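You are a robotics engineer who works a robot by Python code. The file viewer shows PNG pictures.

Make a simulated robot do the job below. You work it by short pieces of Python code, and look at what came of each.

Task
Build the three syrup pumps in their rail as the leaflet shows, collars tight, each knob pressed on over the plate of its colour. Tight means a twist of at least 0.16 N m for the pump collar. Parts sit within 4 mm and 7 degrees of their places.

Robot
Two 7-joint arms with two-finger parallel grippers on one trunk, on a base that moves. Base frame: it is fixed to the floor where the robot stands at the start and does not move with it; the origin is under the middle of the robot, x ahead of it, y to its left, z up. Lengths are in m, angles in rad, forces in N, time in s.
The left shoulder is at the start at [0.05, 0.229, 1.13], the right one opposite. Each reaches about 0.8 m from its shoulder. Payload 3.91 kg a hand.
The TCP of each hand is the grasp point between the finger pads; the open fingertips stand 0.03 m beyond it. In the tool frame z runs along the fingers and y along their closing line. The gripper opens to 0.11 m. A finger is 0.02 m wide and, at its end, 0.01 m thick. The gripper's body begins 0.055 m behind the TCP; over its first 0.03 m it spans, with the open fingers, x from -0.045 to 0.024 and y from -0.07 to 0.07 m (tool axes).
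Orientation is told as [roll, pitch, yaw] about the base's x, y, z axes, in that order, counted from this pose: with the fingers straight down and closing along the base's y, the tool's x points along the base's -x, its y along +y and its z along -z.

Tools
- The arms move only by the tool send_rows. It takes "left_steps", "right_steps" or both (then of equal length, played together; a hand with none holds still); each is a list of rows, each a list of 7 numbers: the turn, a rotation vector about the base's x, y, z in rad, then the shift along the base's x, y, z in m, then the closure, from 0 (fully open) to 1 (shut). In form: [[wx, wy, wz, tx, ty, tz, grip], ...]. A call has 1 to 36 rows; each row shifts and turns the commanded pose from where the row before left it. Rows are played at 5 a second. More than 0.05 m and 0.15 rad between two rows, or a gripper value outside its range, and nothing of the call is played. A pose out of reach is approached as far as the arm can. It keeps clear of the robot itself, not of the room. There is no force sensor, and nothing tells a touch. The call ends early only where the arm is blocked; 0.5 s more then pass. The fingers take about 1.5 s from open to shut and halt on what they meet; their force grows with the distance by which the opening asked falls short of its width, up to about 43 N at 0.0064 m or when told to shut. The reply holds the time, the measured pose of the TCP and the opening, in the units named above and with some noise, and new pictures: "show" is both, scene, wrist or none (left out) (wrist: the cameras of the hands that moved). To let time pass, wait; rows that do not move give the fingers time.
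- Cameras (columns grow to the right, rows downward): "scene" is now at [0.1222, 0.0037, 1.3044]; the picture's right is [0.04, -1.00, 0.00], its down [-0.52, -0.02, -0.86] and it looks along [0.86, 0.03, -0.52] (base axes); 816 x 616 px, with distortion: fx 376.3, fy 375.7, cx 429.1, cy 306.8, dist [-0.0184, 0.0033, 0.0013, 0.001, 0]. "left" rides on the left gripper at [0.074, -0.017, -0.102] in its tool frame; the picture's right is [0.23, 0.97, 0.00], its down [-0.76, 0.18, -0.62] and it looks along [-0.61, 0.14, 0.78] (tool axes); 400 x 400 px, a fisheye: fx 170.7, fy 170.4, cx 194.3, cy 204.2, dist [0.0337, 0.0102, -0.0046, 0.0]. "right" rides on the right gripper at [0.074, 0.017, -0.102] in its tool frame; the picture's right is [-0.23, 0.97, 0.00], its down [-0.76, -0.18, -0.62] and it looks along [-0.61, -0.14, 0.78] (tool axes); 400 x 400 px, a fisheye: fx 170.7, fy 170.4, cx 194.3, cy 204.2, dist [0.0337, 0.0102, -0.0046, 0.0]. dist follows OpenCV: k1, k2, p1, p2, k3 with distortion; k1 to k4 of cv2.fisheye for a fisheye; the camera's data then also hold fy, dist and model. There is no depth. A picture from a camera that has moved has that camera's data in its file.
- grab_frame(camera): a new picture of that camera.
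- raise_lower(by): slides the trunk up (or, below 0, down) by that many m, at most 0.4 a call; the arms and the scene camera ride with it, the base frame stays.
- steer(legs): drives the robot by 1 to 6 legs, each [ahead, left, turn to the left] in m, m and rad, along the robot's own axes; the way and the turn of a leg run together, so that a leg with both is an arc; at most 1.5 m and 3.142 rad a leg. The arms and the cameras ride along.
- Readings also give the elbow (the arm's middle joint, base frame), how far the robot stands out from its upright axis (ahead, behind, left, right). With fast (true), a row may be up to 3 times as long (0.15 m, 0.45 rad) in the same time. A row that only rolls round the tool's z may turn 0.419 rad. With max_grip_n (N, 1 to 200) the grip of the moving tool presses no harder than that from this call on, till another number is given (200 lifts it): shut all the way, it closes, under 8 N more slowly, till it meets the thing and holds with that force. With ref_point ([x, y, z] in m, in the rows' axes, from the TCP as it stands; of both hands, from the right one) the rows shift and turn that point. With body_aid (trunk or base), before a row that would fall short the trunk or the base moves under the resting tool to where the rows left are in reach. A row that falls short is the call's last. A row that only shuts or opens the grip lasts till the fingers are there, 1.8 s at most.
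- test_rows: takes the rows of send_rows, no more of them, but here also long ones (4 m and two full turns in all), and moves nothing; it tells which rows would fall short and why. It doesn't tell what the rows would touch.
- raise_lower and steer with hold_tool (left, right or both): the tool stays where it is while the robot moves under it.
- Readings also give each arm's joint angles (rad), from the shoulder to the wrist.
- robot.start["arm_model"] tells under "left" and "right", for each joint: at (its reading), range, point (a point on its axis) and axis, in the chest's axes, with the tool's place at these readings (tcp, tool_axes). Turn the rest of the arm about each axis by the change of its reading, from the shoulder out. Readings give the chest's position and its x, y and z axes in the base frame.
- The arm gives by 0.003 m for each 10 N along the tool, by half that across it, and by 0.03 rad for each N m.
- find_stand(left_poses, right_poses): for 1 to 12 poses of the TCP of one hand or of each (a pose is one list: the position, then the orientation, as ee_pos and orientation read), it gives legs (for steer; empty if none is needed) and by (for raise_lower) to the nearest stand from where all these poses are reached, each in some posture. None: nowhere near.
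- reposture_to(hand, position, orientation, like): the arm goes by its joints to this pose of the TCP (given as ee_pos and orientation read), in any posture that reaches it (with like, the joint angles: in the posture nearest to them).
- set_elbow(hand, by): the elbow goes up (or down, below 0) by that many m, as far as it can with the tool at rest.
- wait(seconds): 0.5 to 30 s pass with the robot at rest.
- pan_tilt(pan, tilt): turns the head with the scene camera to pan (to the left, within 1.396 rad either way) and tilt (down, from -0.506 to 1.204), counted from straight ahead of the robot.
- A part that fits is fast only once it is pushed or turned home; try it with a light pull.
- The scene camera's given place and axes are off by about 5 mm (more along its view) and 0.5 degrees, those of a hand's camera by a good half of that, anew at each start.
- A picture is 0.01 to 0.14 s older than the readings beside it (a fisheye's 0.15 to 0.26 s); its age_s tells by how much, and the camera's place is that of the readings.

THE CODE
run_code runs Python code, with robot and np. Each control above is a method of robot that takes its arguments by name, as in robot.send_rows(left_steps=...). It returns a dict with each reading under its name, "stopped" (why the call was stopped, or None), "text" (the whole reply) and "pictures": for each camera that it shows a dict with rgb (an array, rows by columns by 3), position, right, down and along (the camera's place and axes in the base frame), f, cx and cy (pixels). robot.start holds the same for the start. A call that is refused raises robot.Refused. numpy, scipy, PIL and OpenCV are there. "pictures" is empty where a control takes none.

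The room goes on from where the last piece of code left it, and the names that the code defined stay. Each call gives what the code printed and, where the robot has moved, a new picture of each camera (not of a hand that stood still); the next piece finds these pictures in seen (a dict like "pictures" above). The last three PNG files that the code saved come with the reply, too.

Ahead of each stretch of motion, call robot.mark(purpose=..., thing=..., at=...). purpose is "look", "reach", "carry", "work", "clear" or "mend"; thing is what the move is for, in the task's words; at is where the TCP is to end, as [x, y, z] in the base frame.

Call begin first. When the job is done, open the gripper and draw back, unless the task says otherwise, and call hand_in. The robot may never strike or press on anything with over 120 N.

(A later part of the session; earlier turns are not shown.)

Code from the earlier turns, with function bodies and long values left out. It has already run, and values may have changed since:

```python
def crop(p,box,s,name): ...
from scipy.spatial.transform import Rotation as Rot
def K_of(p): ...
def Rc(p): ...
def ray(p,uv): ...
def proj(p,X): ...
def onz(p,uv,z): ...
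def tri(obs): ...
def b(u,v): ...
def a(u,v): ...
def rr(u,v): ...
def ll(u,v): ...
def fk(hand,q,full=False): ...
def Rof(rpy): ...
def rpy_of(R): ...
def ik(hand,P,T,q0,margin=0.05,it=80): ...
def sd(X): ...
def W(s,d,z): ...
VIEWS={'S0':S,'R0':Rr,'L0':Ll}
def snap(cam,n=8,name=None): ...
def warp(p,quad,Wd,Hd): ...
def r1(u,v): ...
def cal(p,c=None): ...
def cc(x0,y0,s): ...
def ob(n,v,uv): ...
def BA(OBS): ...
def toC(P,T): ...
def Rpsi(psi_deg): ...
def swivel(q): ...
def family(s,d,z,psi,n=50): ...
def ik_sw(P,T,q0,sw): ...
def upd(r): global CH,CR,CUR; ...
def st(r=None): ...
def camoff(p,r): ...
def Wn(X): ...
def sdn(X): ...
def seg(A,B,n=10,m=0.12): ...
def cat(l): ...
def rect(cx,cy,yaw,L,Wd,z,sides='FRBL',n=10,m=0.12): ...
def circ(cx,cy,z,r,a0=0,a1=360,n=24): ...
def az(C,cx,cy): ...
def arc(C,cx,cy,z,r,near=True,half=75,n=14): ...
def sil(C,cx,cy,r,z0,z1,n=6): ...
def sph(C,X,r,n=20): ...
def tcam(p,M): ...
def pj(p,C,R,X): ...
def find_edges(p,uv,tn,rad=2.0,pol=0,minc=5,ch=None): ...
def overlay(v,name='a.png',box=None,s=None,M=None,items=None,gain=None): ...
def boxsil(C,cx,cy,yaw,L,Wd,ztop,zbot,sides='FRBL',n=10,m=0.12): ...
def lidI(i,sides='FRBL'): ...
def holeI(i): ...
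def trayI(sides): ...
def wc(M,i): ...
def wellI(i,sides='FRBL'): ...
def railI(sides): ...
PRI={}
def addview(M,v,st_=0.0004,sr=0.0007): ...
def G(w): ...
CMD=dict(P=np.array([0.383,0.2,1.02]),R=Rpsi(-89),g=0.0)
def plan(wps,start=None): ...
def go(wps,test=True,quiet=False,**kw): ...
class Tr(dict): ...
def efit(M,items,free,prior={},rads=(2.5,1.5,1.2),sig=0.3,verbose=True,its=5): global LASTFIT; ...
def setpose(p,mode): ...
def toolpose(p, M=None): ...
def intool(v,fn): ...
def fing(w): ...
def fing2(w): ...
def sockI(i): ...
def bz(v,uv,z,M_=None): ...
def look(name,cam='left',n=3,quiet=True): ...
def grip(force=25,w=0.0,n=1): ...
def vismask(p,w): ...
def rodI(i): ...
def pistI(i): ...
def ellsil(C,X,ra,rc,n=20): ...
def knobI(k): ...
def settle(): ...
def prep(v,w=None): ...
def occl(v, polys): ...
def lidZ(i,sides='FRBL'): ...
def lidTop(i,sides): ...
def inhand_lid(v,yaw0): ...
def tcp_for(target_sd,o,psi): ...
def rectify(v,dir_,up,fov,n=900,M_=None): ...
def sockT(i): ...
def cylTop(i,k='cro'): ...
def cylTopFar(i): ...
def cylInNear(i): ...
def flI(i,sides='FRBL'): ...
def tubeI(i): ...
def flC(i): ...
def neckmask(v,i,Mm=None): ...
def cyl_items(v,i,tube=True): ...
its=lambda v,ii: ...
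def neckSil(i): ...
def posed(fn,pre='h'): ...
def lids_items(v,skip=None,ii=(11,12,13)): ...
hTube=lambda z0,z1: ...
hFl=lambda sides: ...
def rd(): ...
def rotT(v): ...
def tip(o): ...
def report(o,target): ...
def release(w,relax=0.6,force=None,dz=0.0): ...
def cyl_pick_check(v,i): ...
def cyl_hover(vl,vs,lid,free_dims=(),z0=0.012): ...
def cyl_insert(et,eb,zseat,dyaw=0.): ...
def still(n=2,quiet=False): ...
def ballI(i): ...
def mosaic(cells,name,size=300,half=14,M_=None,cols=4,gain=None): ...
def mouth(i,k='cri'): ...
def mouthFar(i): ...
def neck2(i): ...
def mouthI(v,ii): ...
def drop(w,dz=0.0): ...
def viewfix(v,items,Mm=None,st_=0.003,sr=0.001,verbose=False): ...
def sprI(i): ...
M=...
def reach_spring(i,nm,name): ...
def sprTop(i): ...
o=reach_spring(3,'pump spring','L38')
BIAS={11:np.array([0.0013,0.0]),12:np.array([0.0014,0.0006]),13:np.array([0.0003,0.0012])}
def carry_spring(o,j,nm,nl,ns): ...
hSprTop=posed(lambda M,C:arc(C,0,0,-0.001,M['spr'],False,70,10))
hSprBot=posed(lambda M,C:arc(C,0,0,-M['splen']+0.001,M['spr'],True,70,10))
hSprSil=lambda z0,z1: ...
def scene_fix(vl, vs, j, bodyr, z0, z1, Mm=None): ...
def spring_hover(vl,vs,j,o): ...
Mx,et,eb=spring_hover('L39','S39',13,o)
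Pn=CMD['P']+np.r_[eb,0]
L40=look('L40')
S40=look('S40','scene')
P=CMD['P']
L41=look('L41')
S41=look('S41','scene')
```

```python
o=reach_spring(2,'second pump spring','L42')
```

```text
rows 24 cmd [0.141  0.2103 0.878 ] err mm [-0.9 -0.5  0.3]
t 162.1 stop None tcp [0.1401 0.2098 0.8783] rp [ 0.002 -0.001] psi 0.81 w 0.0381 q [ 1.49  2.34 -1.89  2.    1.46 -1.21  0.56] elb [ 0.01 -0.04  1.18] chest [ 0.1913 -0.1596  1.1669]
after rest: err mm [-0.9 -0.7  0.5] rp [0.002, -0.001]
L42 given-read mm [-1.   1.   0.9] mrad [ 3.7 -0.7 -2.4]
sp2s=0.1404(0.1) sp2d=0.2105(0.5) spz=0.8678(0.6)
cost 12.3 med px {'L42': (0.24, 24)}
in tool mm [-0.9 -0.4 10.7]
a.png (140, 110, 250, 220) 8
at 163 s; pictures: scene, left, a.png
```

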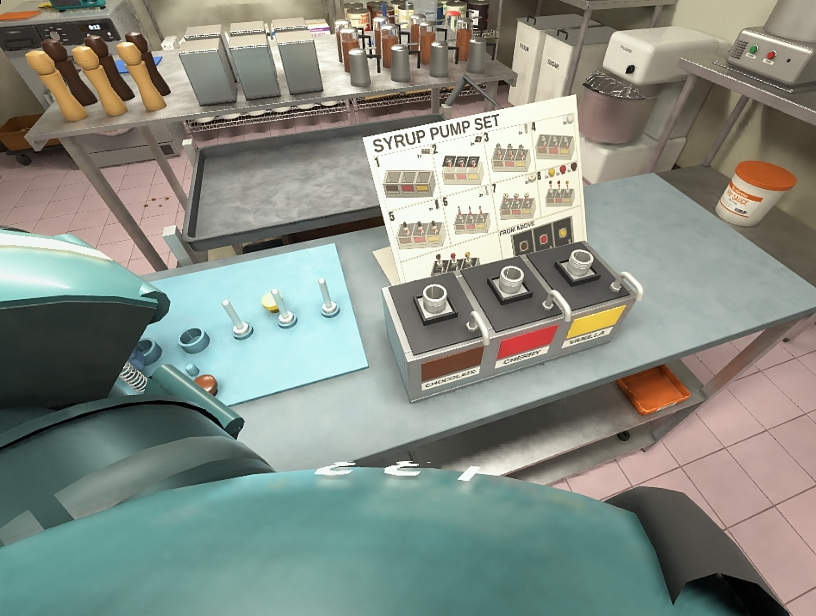

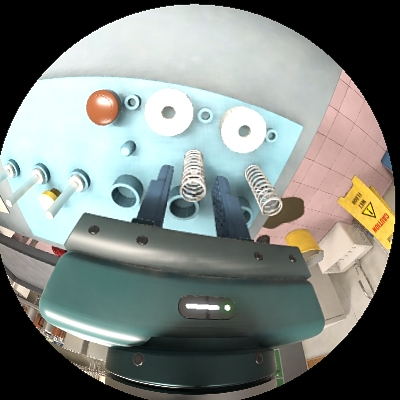

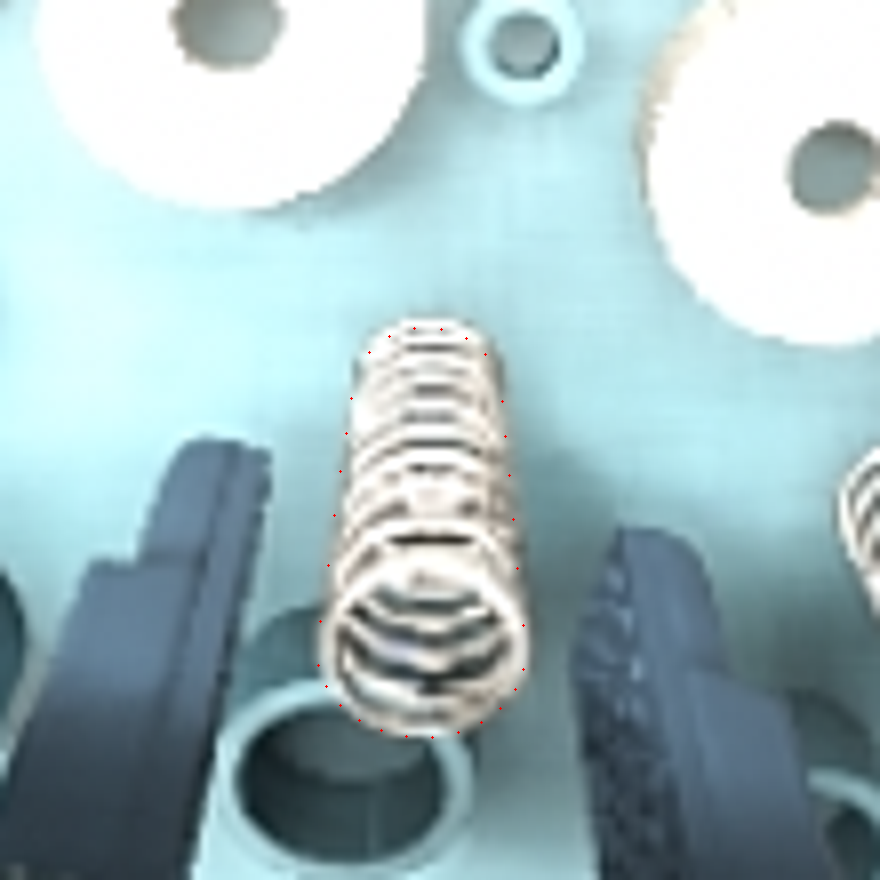

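```python
M['spb']=0.797
carry_spring(o,12,'second pump spring','L43','S43')
Mx,et,eb=spring_hover('L43','S43',12,o)
```

```text
t 164.2 stop None tcp [0.14   0.2097 0.8785] rp [ 0.002 -0.001] psi 0.81 w 0.0226 q [ 1.49  2.34 -1.89  2.    1.46 -1.21  0.56] elb [ 0.01 -0.04  1.18] chest [ 0.1913 -0.1597  1.1669]
rows 23 cmd [0.7088 0.1276 1.035 ] err mm [-1.4 -0.9 -0.9]
t 169.3 stop None tcp [0.7074 0.1267 1.0341] rp [ 0.002 -0.001] psi 0.81 w 0.0226 q [ 1.55  0.59 -1.38  1.62  1.56 -1.76  1.91] elb [0.42 0.2  1.17] chest [ 0.1916 -0.159   1.1714]
after rest: err mm [-1.4 -0.9 -1.2] rp [0.002, -0.001]
L43 given-read mm [-1.3 -0.3  0.1] mrad [ 1.4  0.7 -1.5]
lids [np.float64(0.5919), np.float64(0.7084), np.float64(0.8241), np.float64(0.1263), np.float64(0.1285), np.float64(0.1303)] view [ 0.2 -0.2  0.8 -0.3 -0.9  1.2]
cy12s=0.7068(0.2) cy12d=0.1273(0.3)
cost 9.0 med px {'L43': (0.33, 6), 'S43': (0.34, 9)}
hs=0.7078(0.2) hd=0.1270(0.3) hz=1.0243(0.3) ha=-0.0064(4.1) hb=0.0047(4.2)
cost 17.0 med px {'L43': (0.13, 29), 'S43': (0.26, 17)}
top in tool [-0.6 -0.2 10.2] bot in tool [-0.1  0.1 81.7] axis-top [-1.   0.3] axis-bot [-0.6  0.7] bot z 0.9528
a.png (165, 125, 230, 210) 9
b.png (np.int64(482), np.int64(212), np.int64(547), np.int64(297)) 9
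at 170 s; pictures: scene, left, a.png, b.png
```

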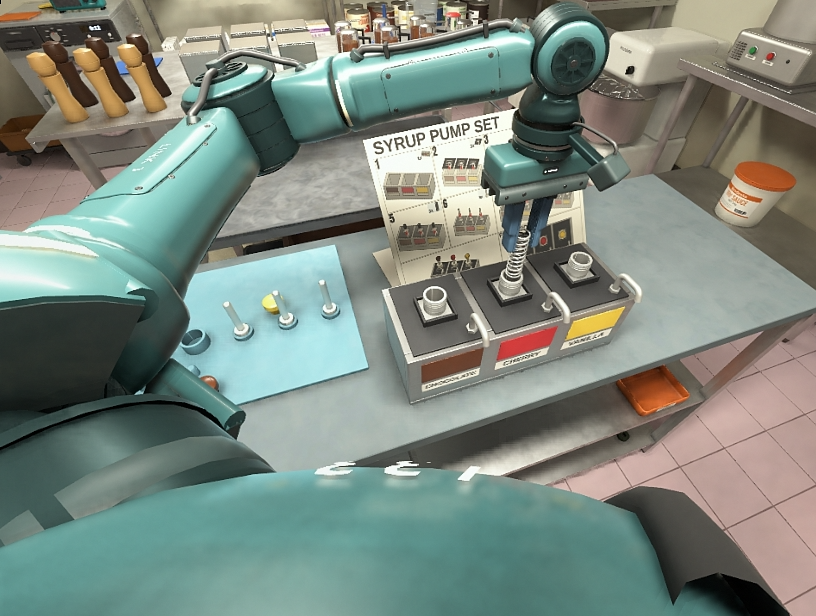

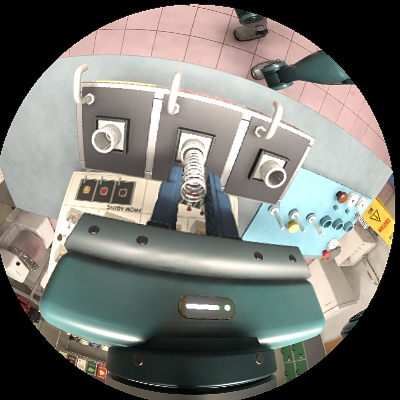

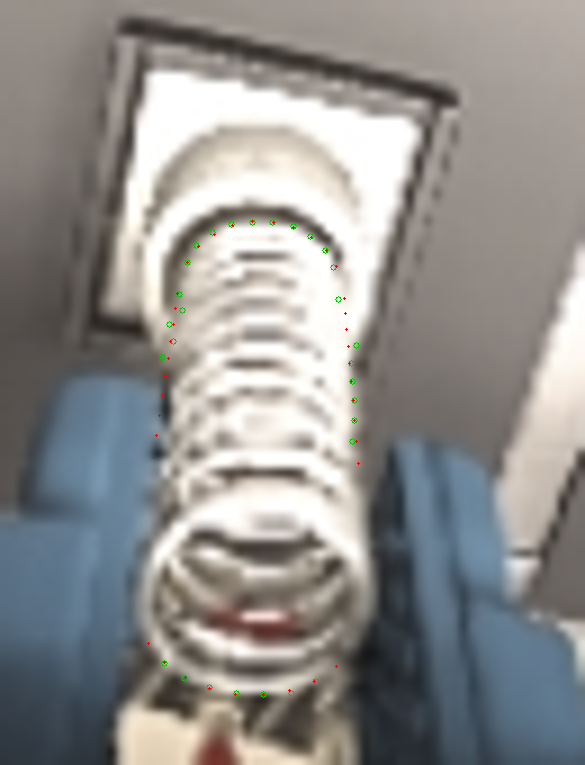

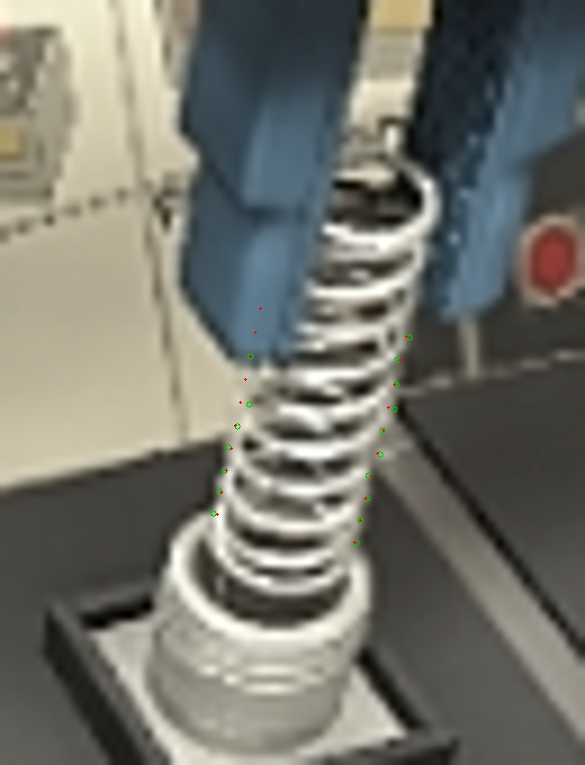

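```python
def spring_in(eb,nl,ns):
    Pn=CMD['P']+np.r_[eb,0]
    go([dict(P=Pn+[0,0,-0.002],v=0.003,b=0.001),dict(P=Pn+[0,0,-0.014],v=0.005,b=0.003),dict(P=(Pn[0],Pn[1],0.982),v=0.011)])
    look(nl); look(ns,'scene'); prep(nl)
    crop(VIEWS[nl],(150,130,240,215),7,'a.png')
spring_in(eb,'L44','S44'); crop(VIEWS['S44'],(475,235,555,315),7,'b.png')
```

```text
rows 7 cmd [0.7082 0.1283 0.982 ] err mm [-0.8 -0.4 -2.3]
t 171.7 stop None tcp [0.7074 0.1279 0.9797] rp [ 0.002 -0.001] psi 0.81 w 0.0226 q [ 1.48  0.6  -1.44  1.64  1.5  -1.65  1.91] elb [0.42 0.21 1.14] chest [ 0.1912 -0.1603  1.1694]
L44 given-read mm [-1.2  1.9 -0.6] mrad [ 1.7  0.3 -1.5]
at 172 s; pictures: scene, left, a.png, b.png
```

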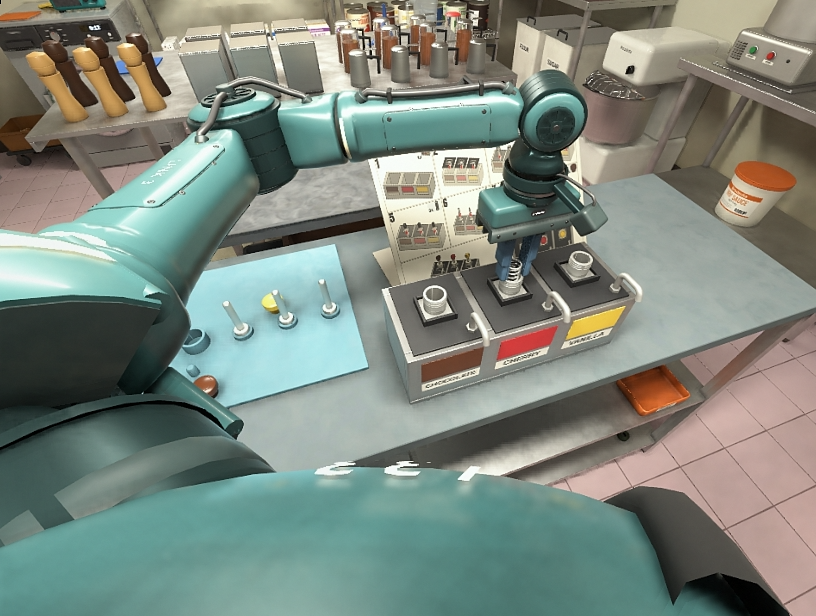

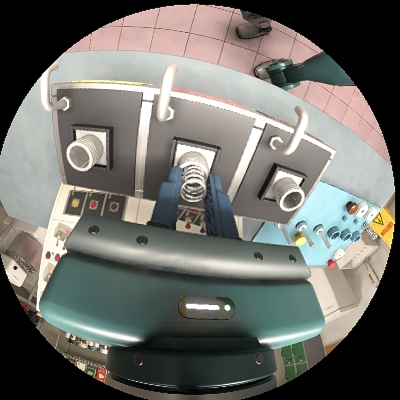

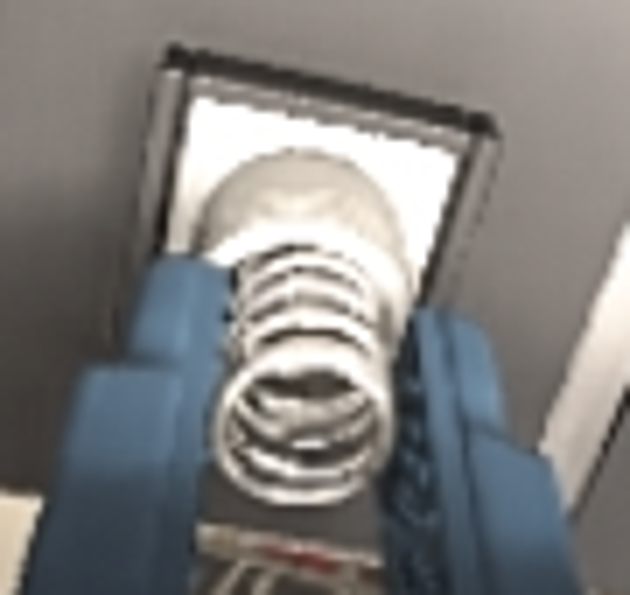

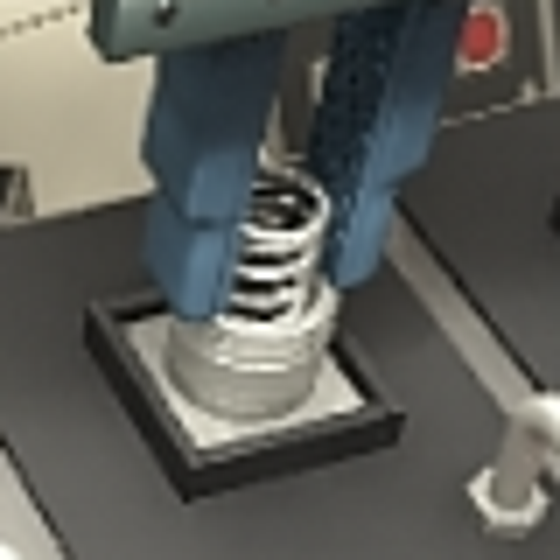

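```python
robot.mark(purpose='clear',thing='second pump spring',at=W(*CMD['P'][:2],1.0).tolist())
drop(0.034); L45=look('L45'); prep('L45'); crop(L45,(150,130,240,215),6,'b.png')
o=reach_spring(1,'third pump spring','L46')
```

```text
t 172.6 stop None tcp [0.7074 0.1282 0.9799] rp [ 0.002 -0.001] psi 0.81 w 0.0341 q [ 1.48  0.6  -1.44  1.64  1.5  -1.66  1.91] elb [0.42 0.21 1.14] chest [ 0.1912 -0.1603  1.1694]
L45 given-read mm [-1.2  1.8 -0.7] mrad [ 1.6  0.3 -1.5]
rows 23 cmd [0.0653 0.2092 0.878 ] err mm [-2.1 -0.   1.5]
t 177.7 stop None tcp [0.0632 0.2092 0.8795] rp [ 0.003 -0.001] psi 0.81 w 0.038 q [ 1.54  2.43 -1.9   1.83  1.5  -1.23  0.29] elb [ 0.01 -0.07  1.17] chest [ 0.1904 -0.1598  1.1707]
after rest: err mm [-2.   0.2  1.6] rp [0.003, -0.001]
L46 given-read mm [-0.4  0.9  0.5] mrad [ 0.1 -0.6 -3.3]
sp1s=0.0635(0.1) sp1d=0.2098(0.5) spz=0.8677(0.6)
cost 11.7 med px {'L46': (0.23, 23)}
in tool mm [-0.3 -0.3 11.9]
a.png (140, 110, 250, 220) 8
at 178 s; pictures: scene, left, b.png, a.png
```

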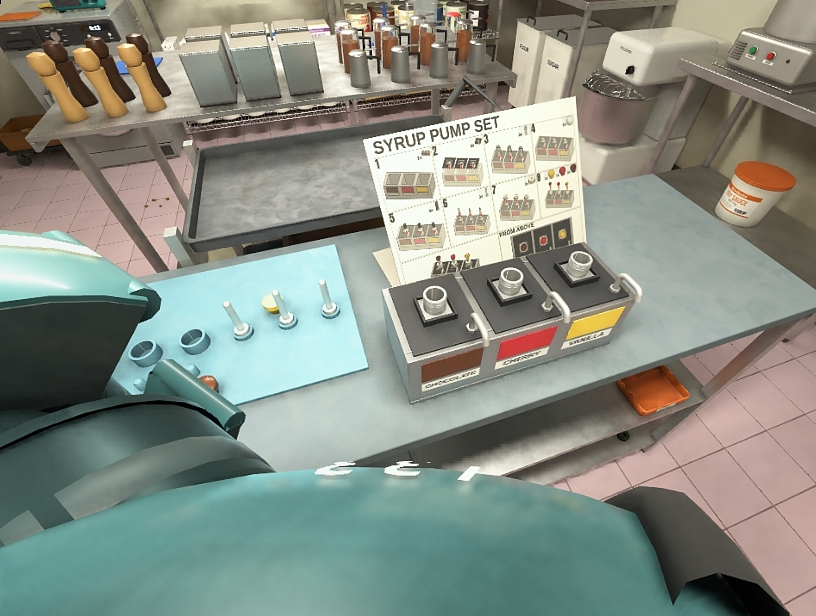

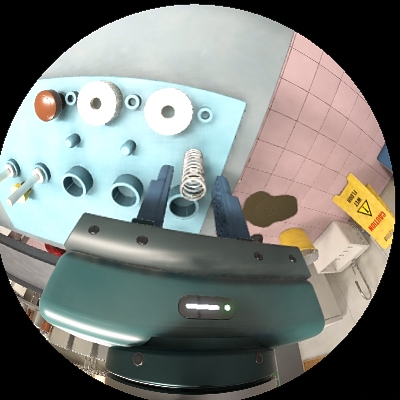

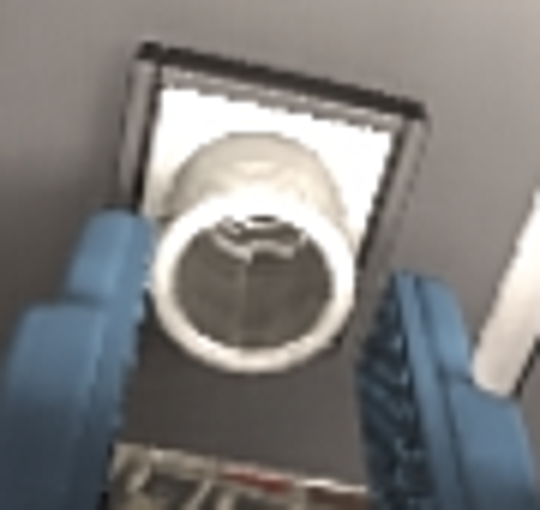

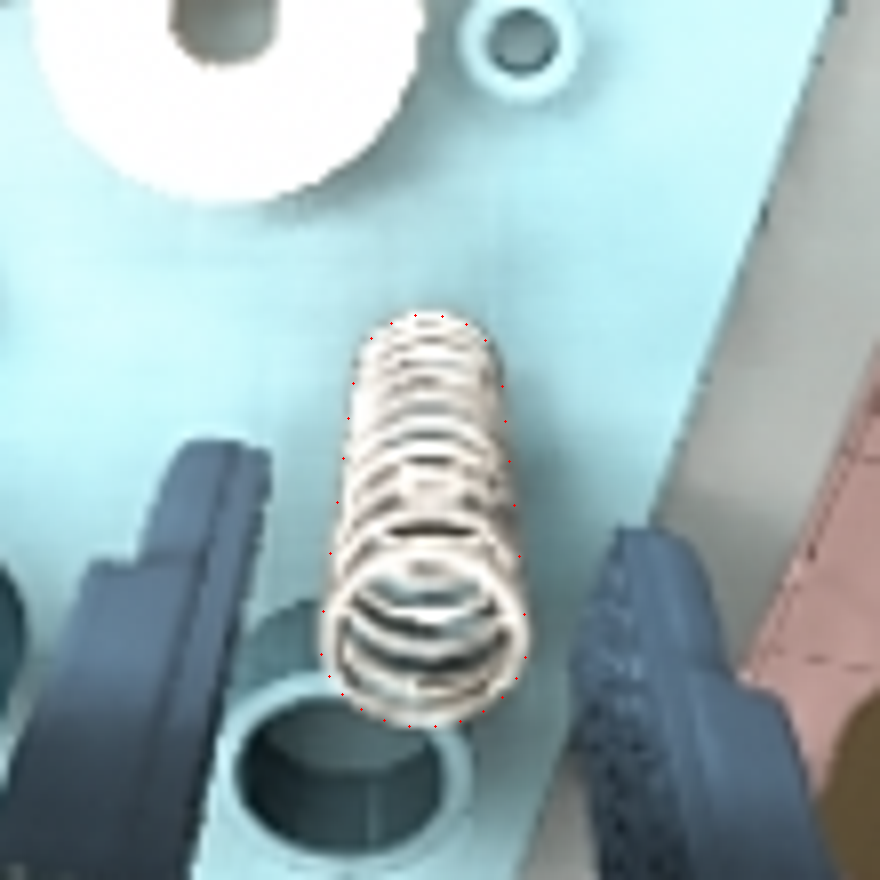

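```python
carry_spring(o,11,'third pump spring','L47','S47')
Mx,et,eb=spring_hover('L47','S47',11,o)
```

```text
t 179.7 stop None tcp [0.0634 0.2094 0.8796] rp [ 0.003 -0.001] psi 0.81 w 0.022 q [ 1.54  2.43 -1.9   1.83  1.5  -1.23  0.29] elb [ 0.01 -0.07  1.17] chest [ 0.1904 -0.1598  1.1707]
rows 22 cmd [0.5927 0.1261 1.035 ] err mm [-1.  -1.2  0.6]
t 184.6 stop None tcp [0.5917 0.1249 1.0356] rp [ 0.003 -0.001] psi 0.81 w 0.022 q [ 1.49  0.94 -1.3   2.04  1.62 -1.78  1.99] elb [0.31 0.22 1.16] chest [ 0.1928 -0.1593  1.175 ]
after rest: err mm [-0.9 -0.8  0.3] rp [0.003, -0.001]
L47 given-read mm [ 0.8 -0.4  0.1] mrad [ 0.4 -1.5 -1.2]
lids [np.float64(0.592), np.float64(0.7084), np.float64(0.8239), np.float64(0.1265), np.float64(0.1285), np.float64(0.1301)] view [ 0.4 -0.4 -0.4 -1.1 -0.   1.3]
cy11s=0.5914(0.2) cy11d=0.1264(0.3)
cost 9.4 med px {'L47': (0.56, 6), 'S47': (0.3, 9)}
hs=0.5918(0.2) hd=0.1250(0.3) hz=1.0232(0.4) ha=-0.0043(4.4) hb=-0.0019(4.6)
cost 14.2 med px {'L47': (0.1, 26), 'S47': (0.18, 17)}
top in tool [-0.2  0.2 11.6] bot in tool [ 0.1 -0.1 83.1] axis-top [-0.3  1.4] axis-bot [-0.5  1.7] bot z 0.9517
a.png (165, 125, 230, 210) 9
b.png (np.int64(405), np.int64(234), np.int64(470), np.int64(319)) 9
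at 185 s; pictures: scene, left, a.png, b.png
```

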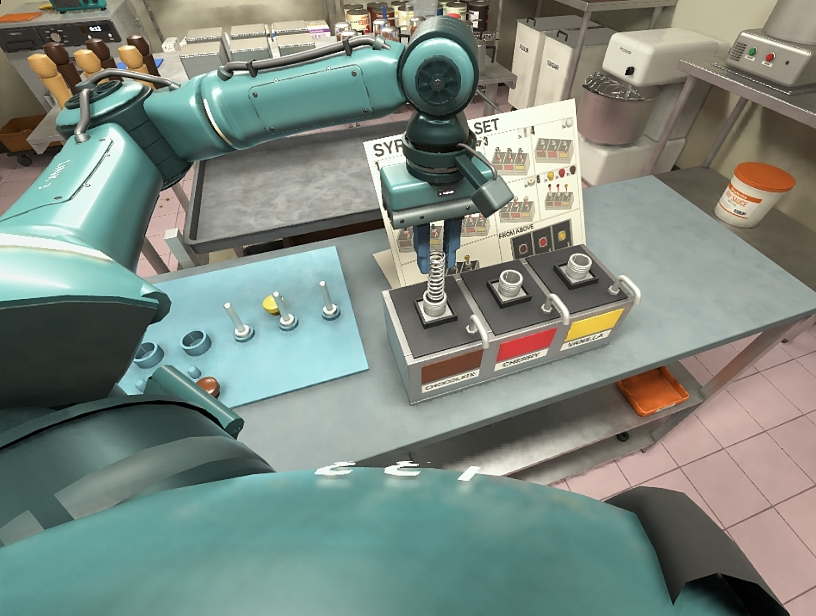

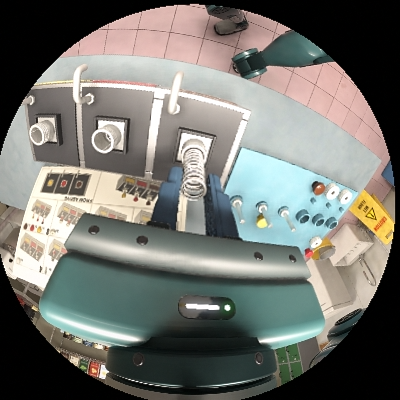

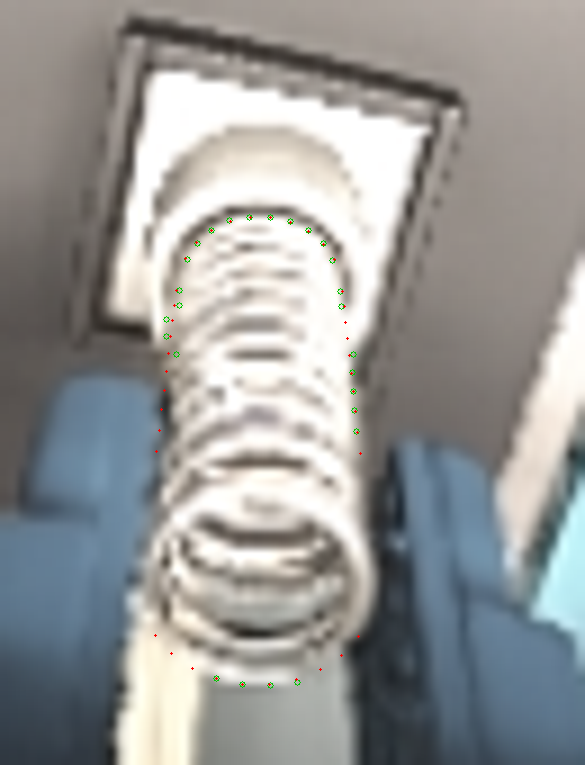

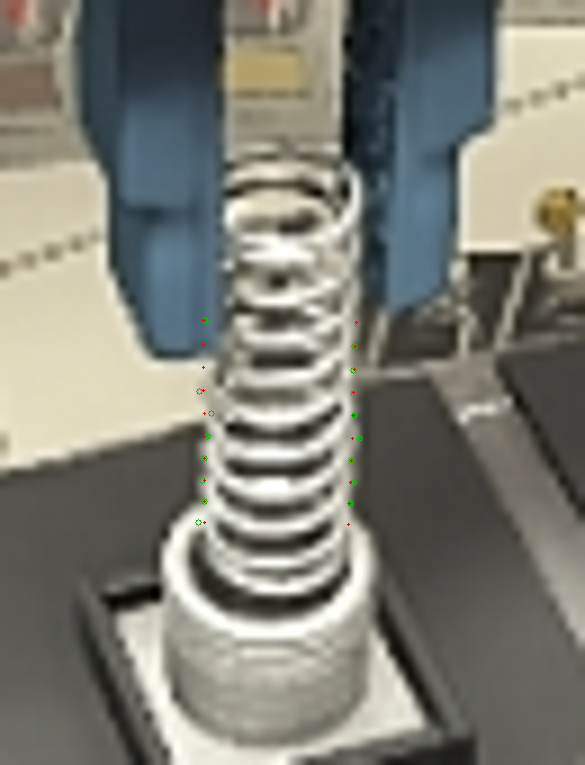

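```python
spring_in(eb*np.array([1,0.85]),'L48','S48'); crop(VIEWS['S48'],(395,250,475,330),7,'b.png')
```

```text
rows 8 cmd [0.5922 0.1275 0.982 ] err mm [-0.1  1.1  0.3]
t 187.2 stop None tcp [0.5922 0.1287 0.9823] rp [ 0.003 -0.001] psi 0.81 w 0.022 q [ 1.38  0.96 -1.35  2.05  1.5  -1.68  1.96] elb [0.31 0.22 1.14] chest [ 0.1928 -0.1594  1.1749]
L48 given-read mm [-0.  -0.3  0.1] mrad [ 1.8  1.6 -2.5]
at 187 s; pictures: scene, left, a.png, b.png
```

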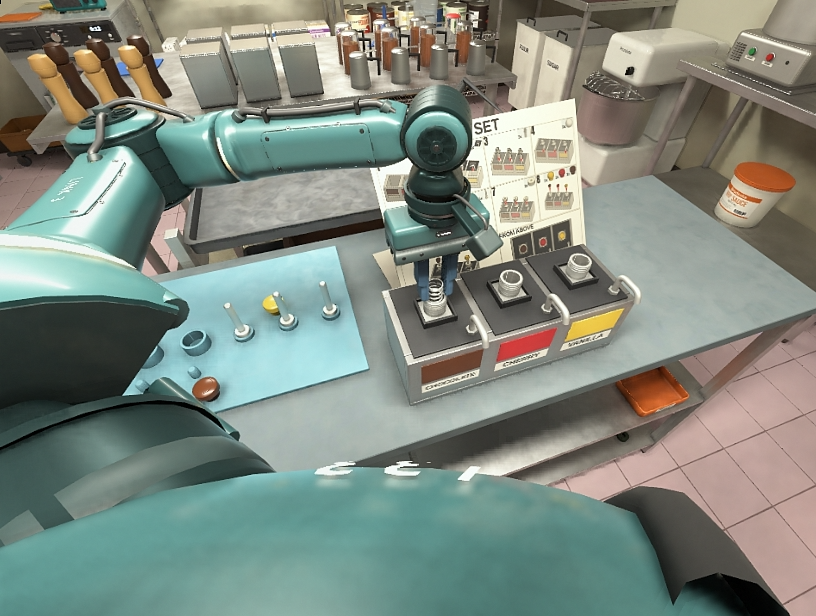

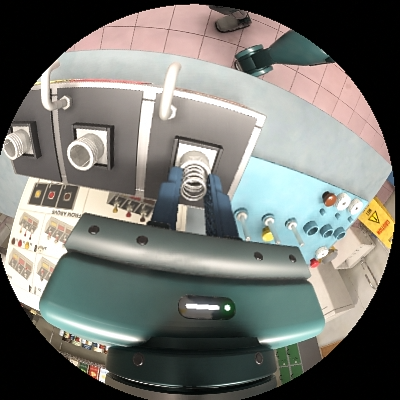

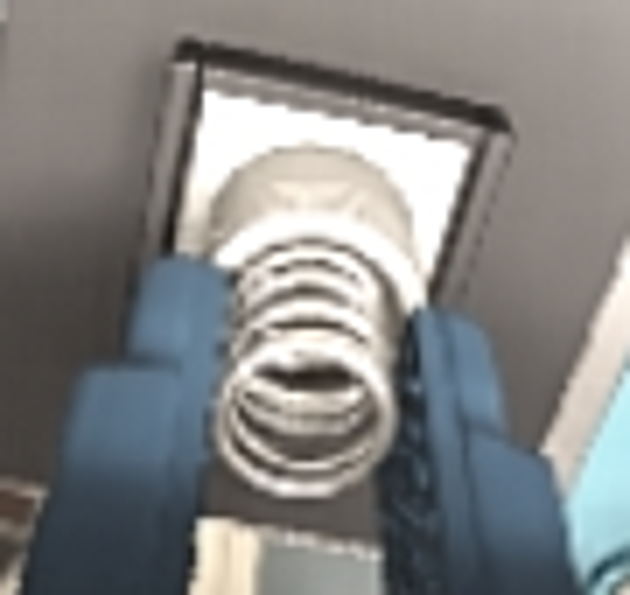

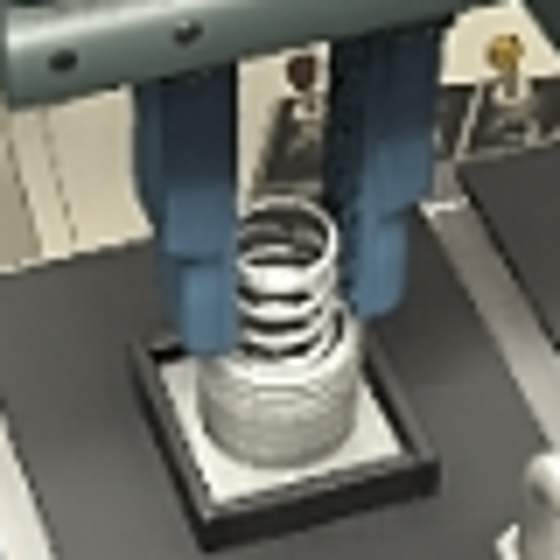

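```python
robot.mark(purpose='clear',thing='third pump spring',at=W(*CMD['P'][:2],1.0).tolist())
drop(0.034); L49=look('L49'); prep('L49'); prep('L41')
Mx=dict(M); cells=[]
for v,j in (('L41',13),('L45',12),('L49',11)):
    Mx=viewfix(v,lids_items(v),Mx,0.0012,0.0015)
    Mx=efit(Mx,[(v,mouth(j),{}),(v,mouthFar(j),{})],['cy%ds'%j,'cy%dd'%j],rads=(2,1.2))
    cells.append((v,(lambda j:lambda M,C:cat([arc(C,M['cy%ds'%j],M['cy%dd'%j],z,0.011,False,40,7) for z in (0.92,0.91)]+[circ(M['cy%ds'%j],M['cy%dd'%j],M['cz2'],M['cri'])]))(j)))
for j in (11,12,13):
    for k in 'sd': M['cy%d%s'%(j,k)]=Mx['cy%d%s'%(j,k)]
mosaic(cells,'a.png',size=400,half=22,M_=Mx,cols=3)
def pistI(i): return lambda M,C: arc(C,M['p%ds'%i],M['p%dd'%i],M['ppz'],M['ppr'],False,150,16)
def pistN(i): return lambda M,C: arc(C,M['p%ds'%i],M['p%dd'%i],M['ppz'],M['ppr'],True,130,16)
M.update(ppz=0.8065,ppr=0.0118)
cells=[('L5',pistN(1)),('L5',pistN(2)),('L29',pistN(3)),('L29',pistN(2)),('L35',pistN(1)),('L9',pistN(2)),('L9',pistN(1)),('L38',pistN(1))]
Mx=efit(M,[(v,f,{}) for v,f in cells],['ppz','ppr'],rads=(2.5,1.2)); mosaic(cells,'b.png',half=28,M_=Mx)
```

```text
t 188.1 stop None tcp [0.5922 0.1287 0.9823] rp [ 0.003 -0.001] psi 0.81 w 0.0341 q [ 1.38  0.96 -1.35  2.05  1.5  -1.68  1.96] elb [0.31 0.22 1.14] chest [ 0.1928 -0.1594  1.1749]
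L49 given-read mm [-0.1 -0.3  0.1] mrad [ 2.1  1.4 -2.5]
cy13s=0.8236(0.1) cy13d=0.1291(0.1)
cost 5.1 med px {'L41': (0.12, 30)}
cy12s=0.7080(0.1) cy12d=0.1277(0.1)
cost 5.0 med px {'L45': (0.08, 30)}
cy11s=0.5916(0.1) cy11d=0.1266(0.1)
cost 4.2 med px {'L49': (0.11, 29)}
ppz=0.8073(0.1) ppr=0.0122(0.0)
cost 83.3 med px {'L5': (0.67, 23), 'L29': (0.37, 26), 'L35': (0.44, 14), 'L9': (0.51, 27), 'L38': (0.78, 12)}
at 188 s; pictures: scene, left, a.png, b.png
```

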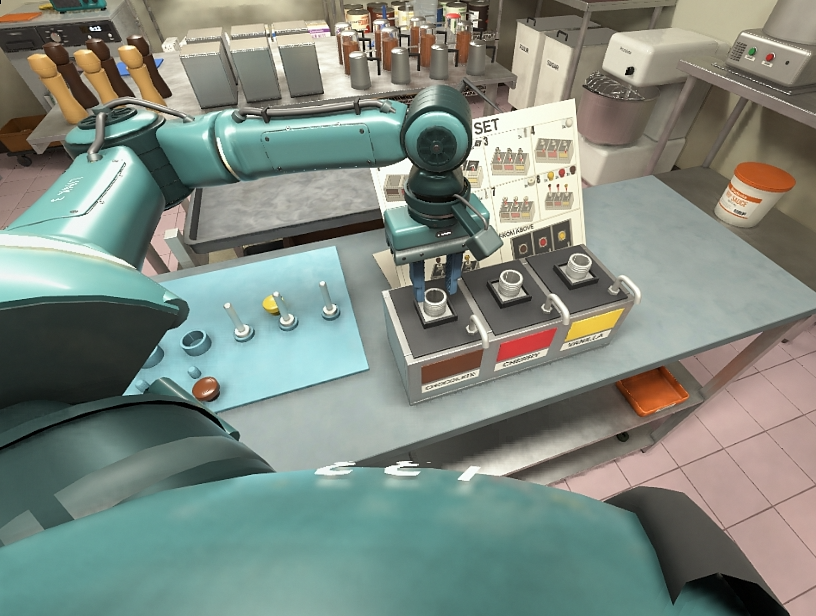

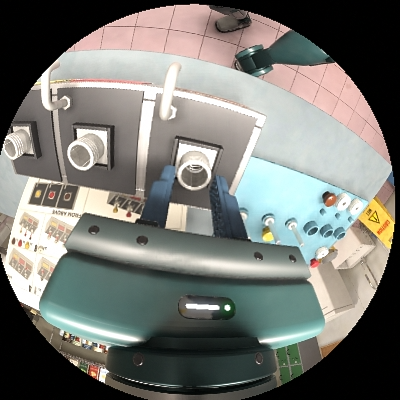

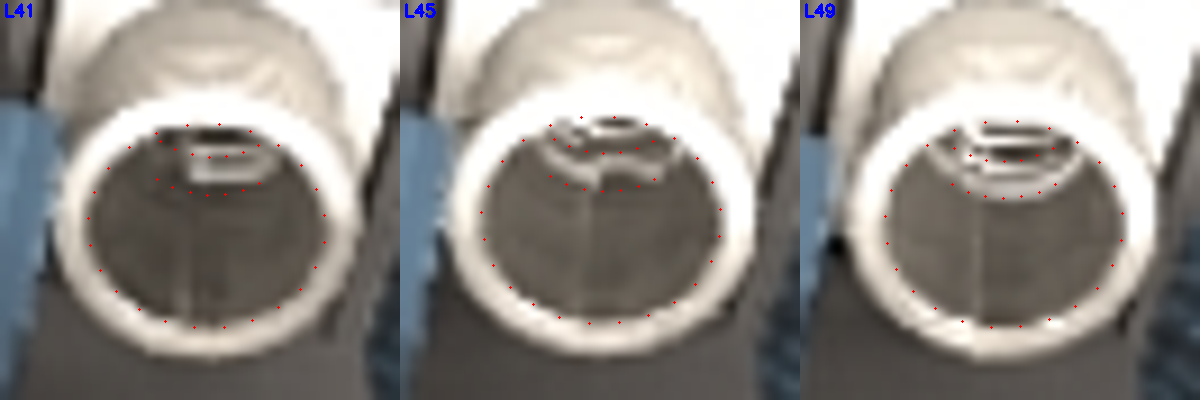

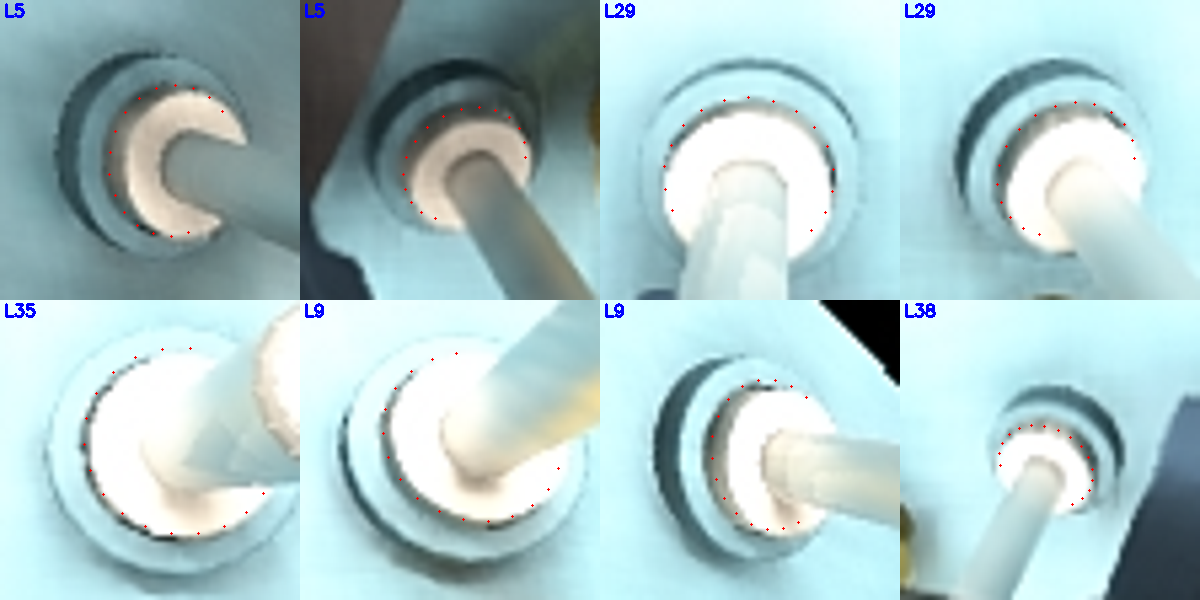

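```python
M.update(ppz=0.811,ppr=0.0117)
def rodTop(i):
    def f(M,C):
        s_,d_=M['p%ds'%i],M['p%dd'%i]
        return cat([arc(C,s_,d_,M['pz']-0.0015,M['pr'],False,80,10),sil(C,s_,d_,M['pr'],M['pz']-0.04,M['pz']-0.005,8)])
    return f
def reach_plunger(i,nm,name):
    t=np.array([M['p%ds'%i]+0.0008,M['p%dd'%i]+0.0002])
    robot.mark(purpose='reach',thing=nm,at=W(t[0],t[1],0.883).tolist())
    P=CMD['P'].copy(); zc=max(1.005,P[2]+0.02)
    first=[dict(P=(P[0],P[1],zc),b=0.012)]
    go(first+[dict(P=(0.47,0.16,zc),w=0.03,b=0.06),dict(P=(t[0],t[1],0.96),b=0.022),dict(P=(t[0],t[1],0.883),v=0.018)])
    still(); look(name); prep(name)
    Mx=efit(M,[(name,rodTop(i),{'minc':3})],['p%ds'%i,'p%dd'%i,'pz'],{'pz':0.0007},rads=(3,1.5,1.2))
    P_,R_=toolpose(VIEWS[name]); o=R_.T@(np.array([Mx['p%ds'%i],Mx['p%dd'%i],Mx['pz']])-P_); print('in tool mm',(o*1e3).round(1))
    overlay(name,'a.png',(150,120,240,210),8,Mx,[(name,rodTop(i),{}),(name,pistN(i),{})]); return o
o=reach_plunger(3,'pump plunger','L50')
```

```text
rows 13 cmd [0.4434 0.2753 0.883 ] err mm [-1.3  0.6 -0.5]
t 191.2 stop None tcp [0.4421 0.2759 0.8825] rp [ 0.003 -0.001] psi 0.75 w 0.031 q [ 1.1   1.42 -1.38  1.85  1.42 -1.33  1.32] elb [0.17 0.18 1.15] chest [ 0.1928 -0.1594  1.1749]
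after rest: err mm [-1.3  0.6 -0.6] rp [0.003, -0.001]
L50 given-read mm [0.6 0.9 0.1] mrad [ 1.2 -0.9 -1.8]
p3s=0.4429(0.1) p3d=0.2761(0.5) pz=0.8751(0.7)
cost 12.6 med px {'L50': (0.33, 20)}
in tool mm [-0.2 -0.8  7.3]
a.png (150, 120, 240, 210) 8
at 192 s; pictures: scene, left, a.png
```

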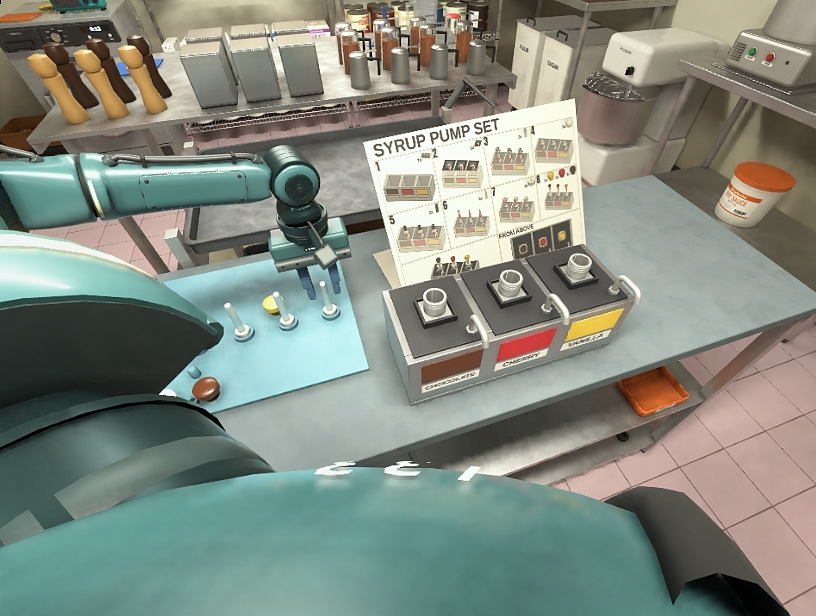

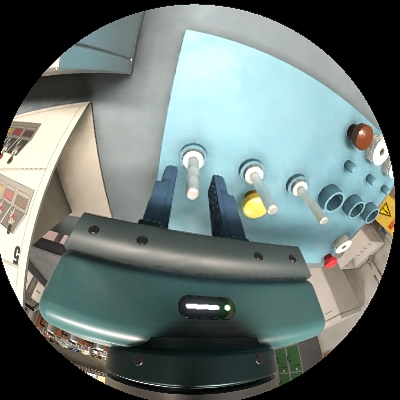

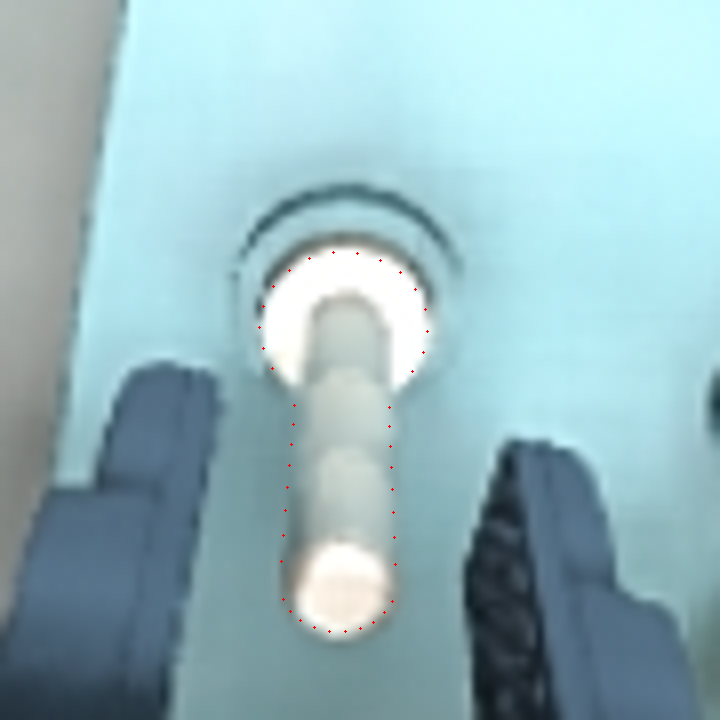

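```python
BIAS={11:np.array([0.0007,0.001]),12:np.array([0.0007,0.0008]),13:np.array([0.0005,0.0005])}
def carry_plunger(o,j,nm,nl,ns):
    r=grip(15); assert 0.009<r['left_width']<0.014
    t=tcp_for((M['cy%ds'%j],M['cy%dd'%j]),(o[0],0),1.0)+BIAS[j]; robot.mark(purpose='carry',thing=nm,at=W(t[0],t[1],1.006).tolist())
    P=CMD['P'].copy()
    go([dict(P=(P[0],P[1],0.90),v=0.01,b=0.004),dict(P=(P[0],P[1],1.0),b=0.03),dict(P=(0.49,0.15,1.063),b=0.06),dict(P=(t[0],t[1],1.066),b=0.012),dict(P=(t[0],t[1],1.039),v=0.011)])
    still(); look(nl,n=5); look(ns,'scene',n=4); prep(nl)
carry_plunger(o,13,'pump plunger','L51','S51')
crop(VIEWS['L51'],(165,125,230,210),11,'a.png'); crop(VIEWS['S51'],(555,195,620,285),11,'b.png')
```

```text
t 193.5 stop None tcp [0.4422 0.2759 0.8824] rp [ 0.003 -0.001] psi 0.75 w 0.0112 q [ 1.1   1.42 -1.38  1.85  1.42 -1.33  1.32] elb [0.17 0.18 1.15] chest [ 0.1928 -0.1594  1.1749]
rows 20 cmd [0.8241 0.1294 1.039 ] err mm [-2.  -0.3 -0.7]
t 198.0 stop None tcp [0.8221 0.1291 1.0383] rp [ 0.003 -0.003] psi 0.75 w 0.0112 q [ 1.6   0.2  -1.44  1.01  1.52 -1.71  1.69] elb [0.52 0.14 1.19] chest [ 0.1913 -0.1588  1.1752]
after rest: err mm [-2.1 -0.4 -0.6] rp [0.003, -0.001]
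L51 given-read mm [ 1.2  0.5 -0.6] mrad [ 0.8 -1.2 -2.1]
at 198 s; pictures: scene, left, a.png, b.png
```

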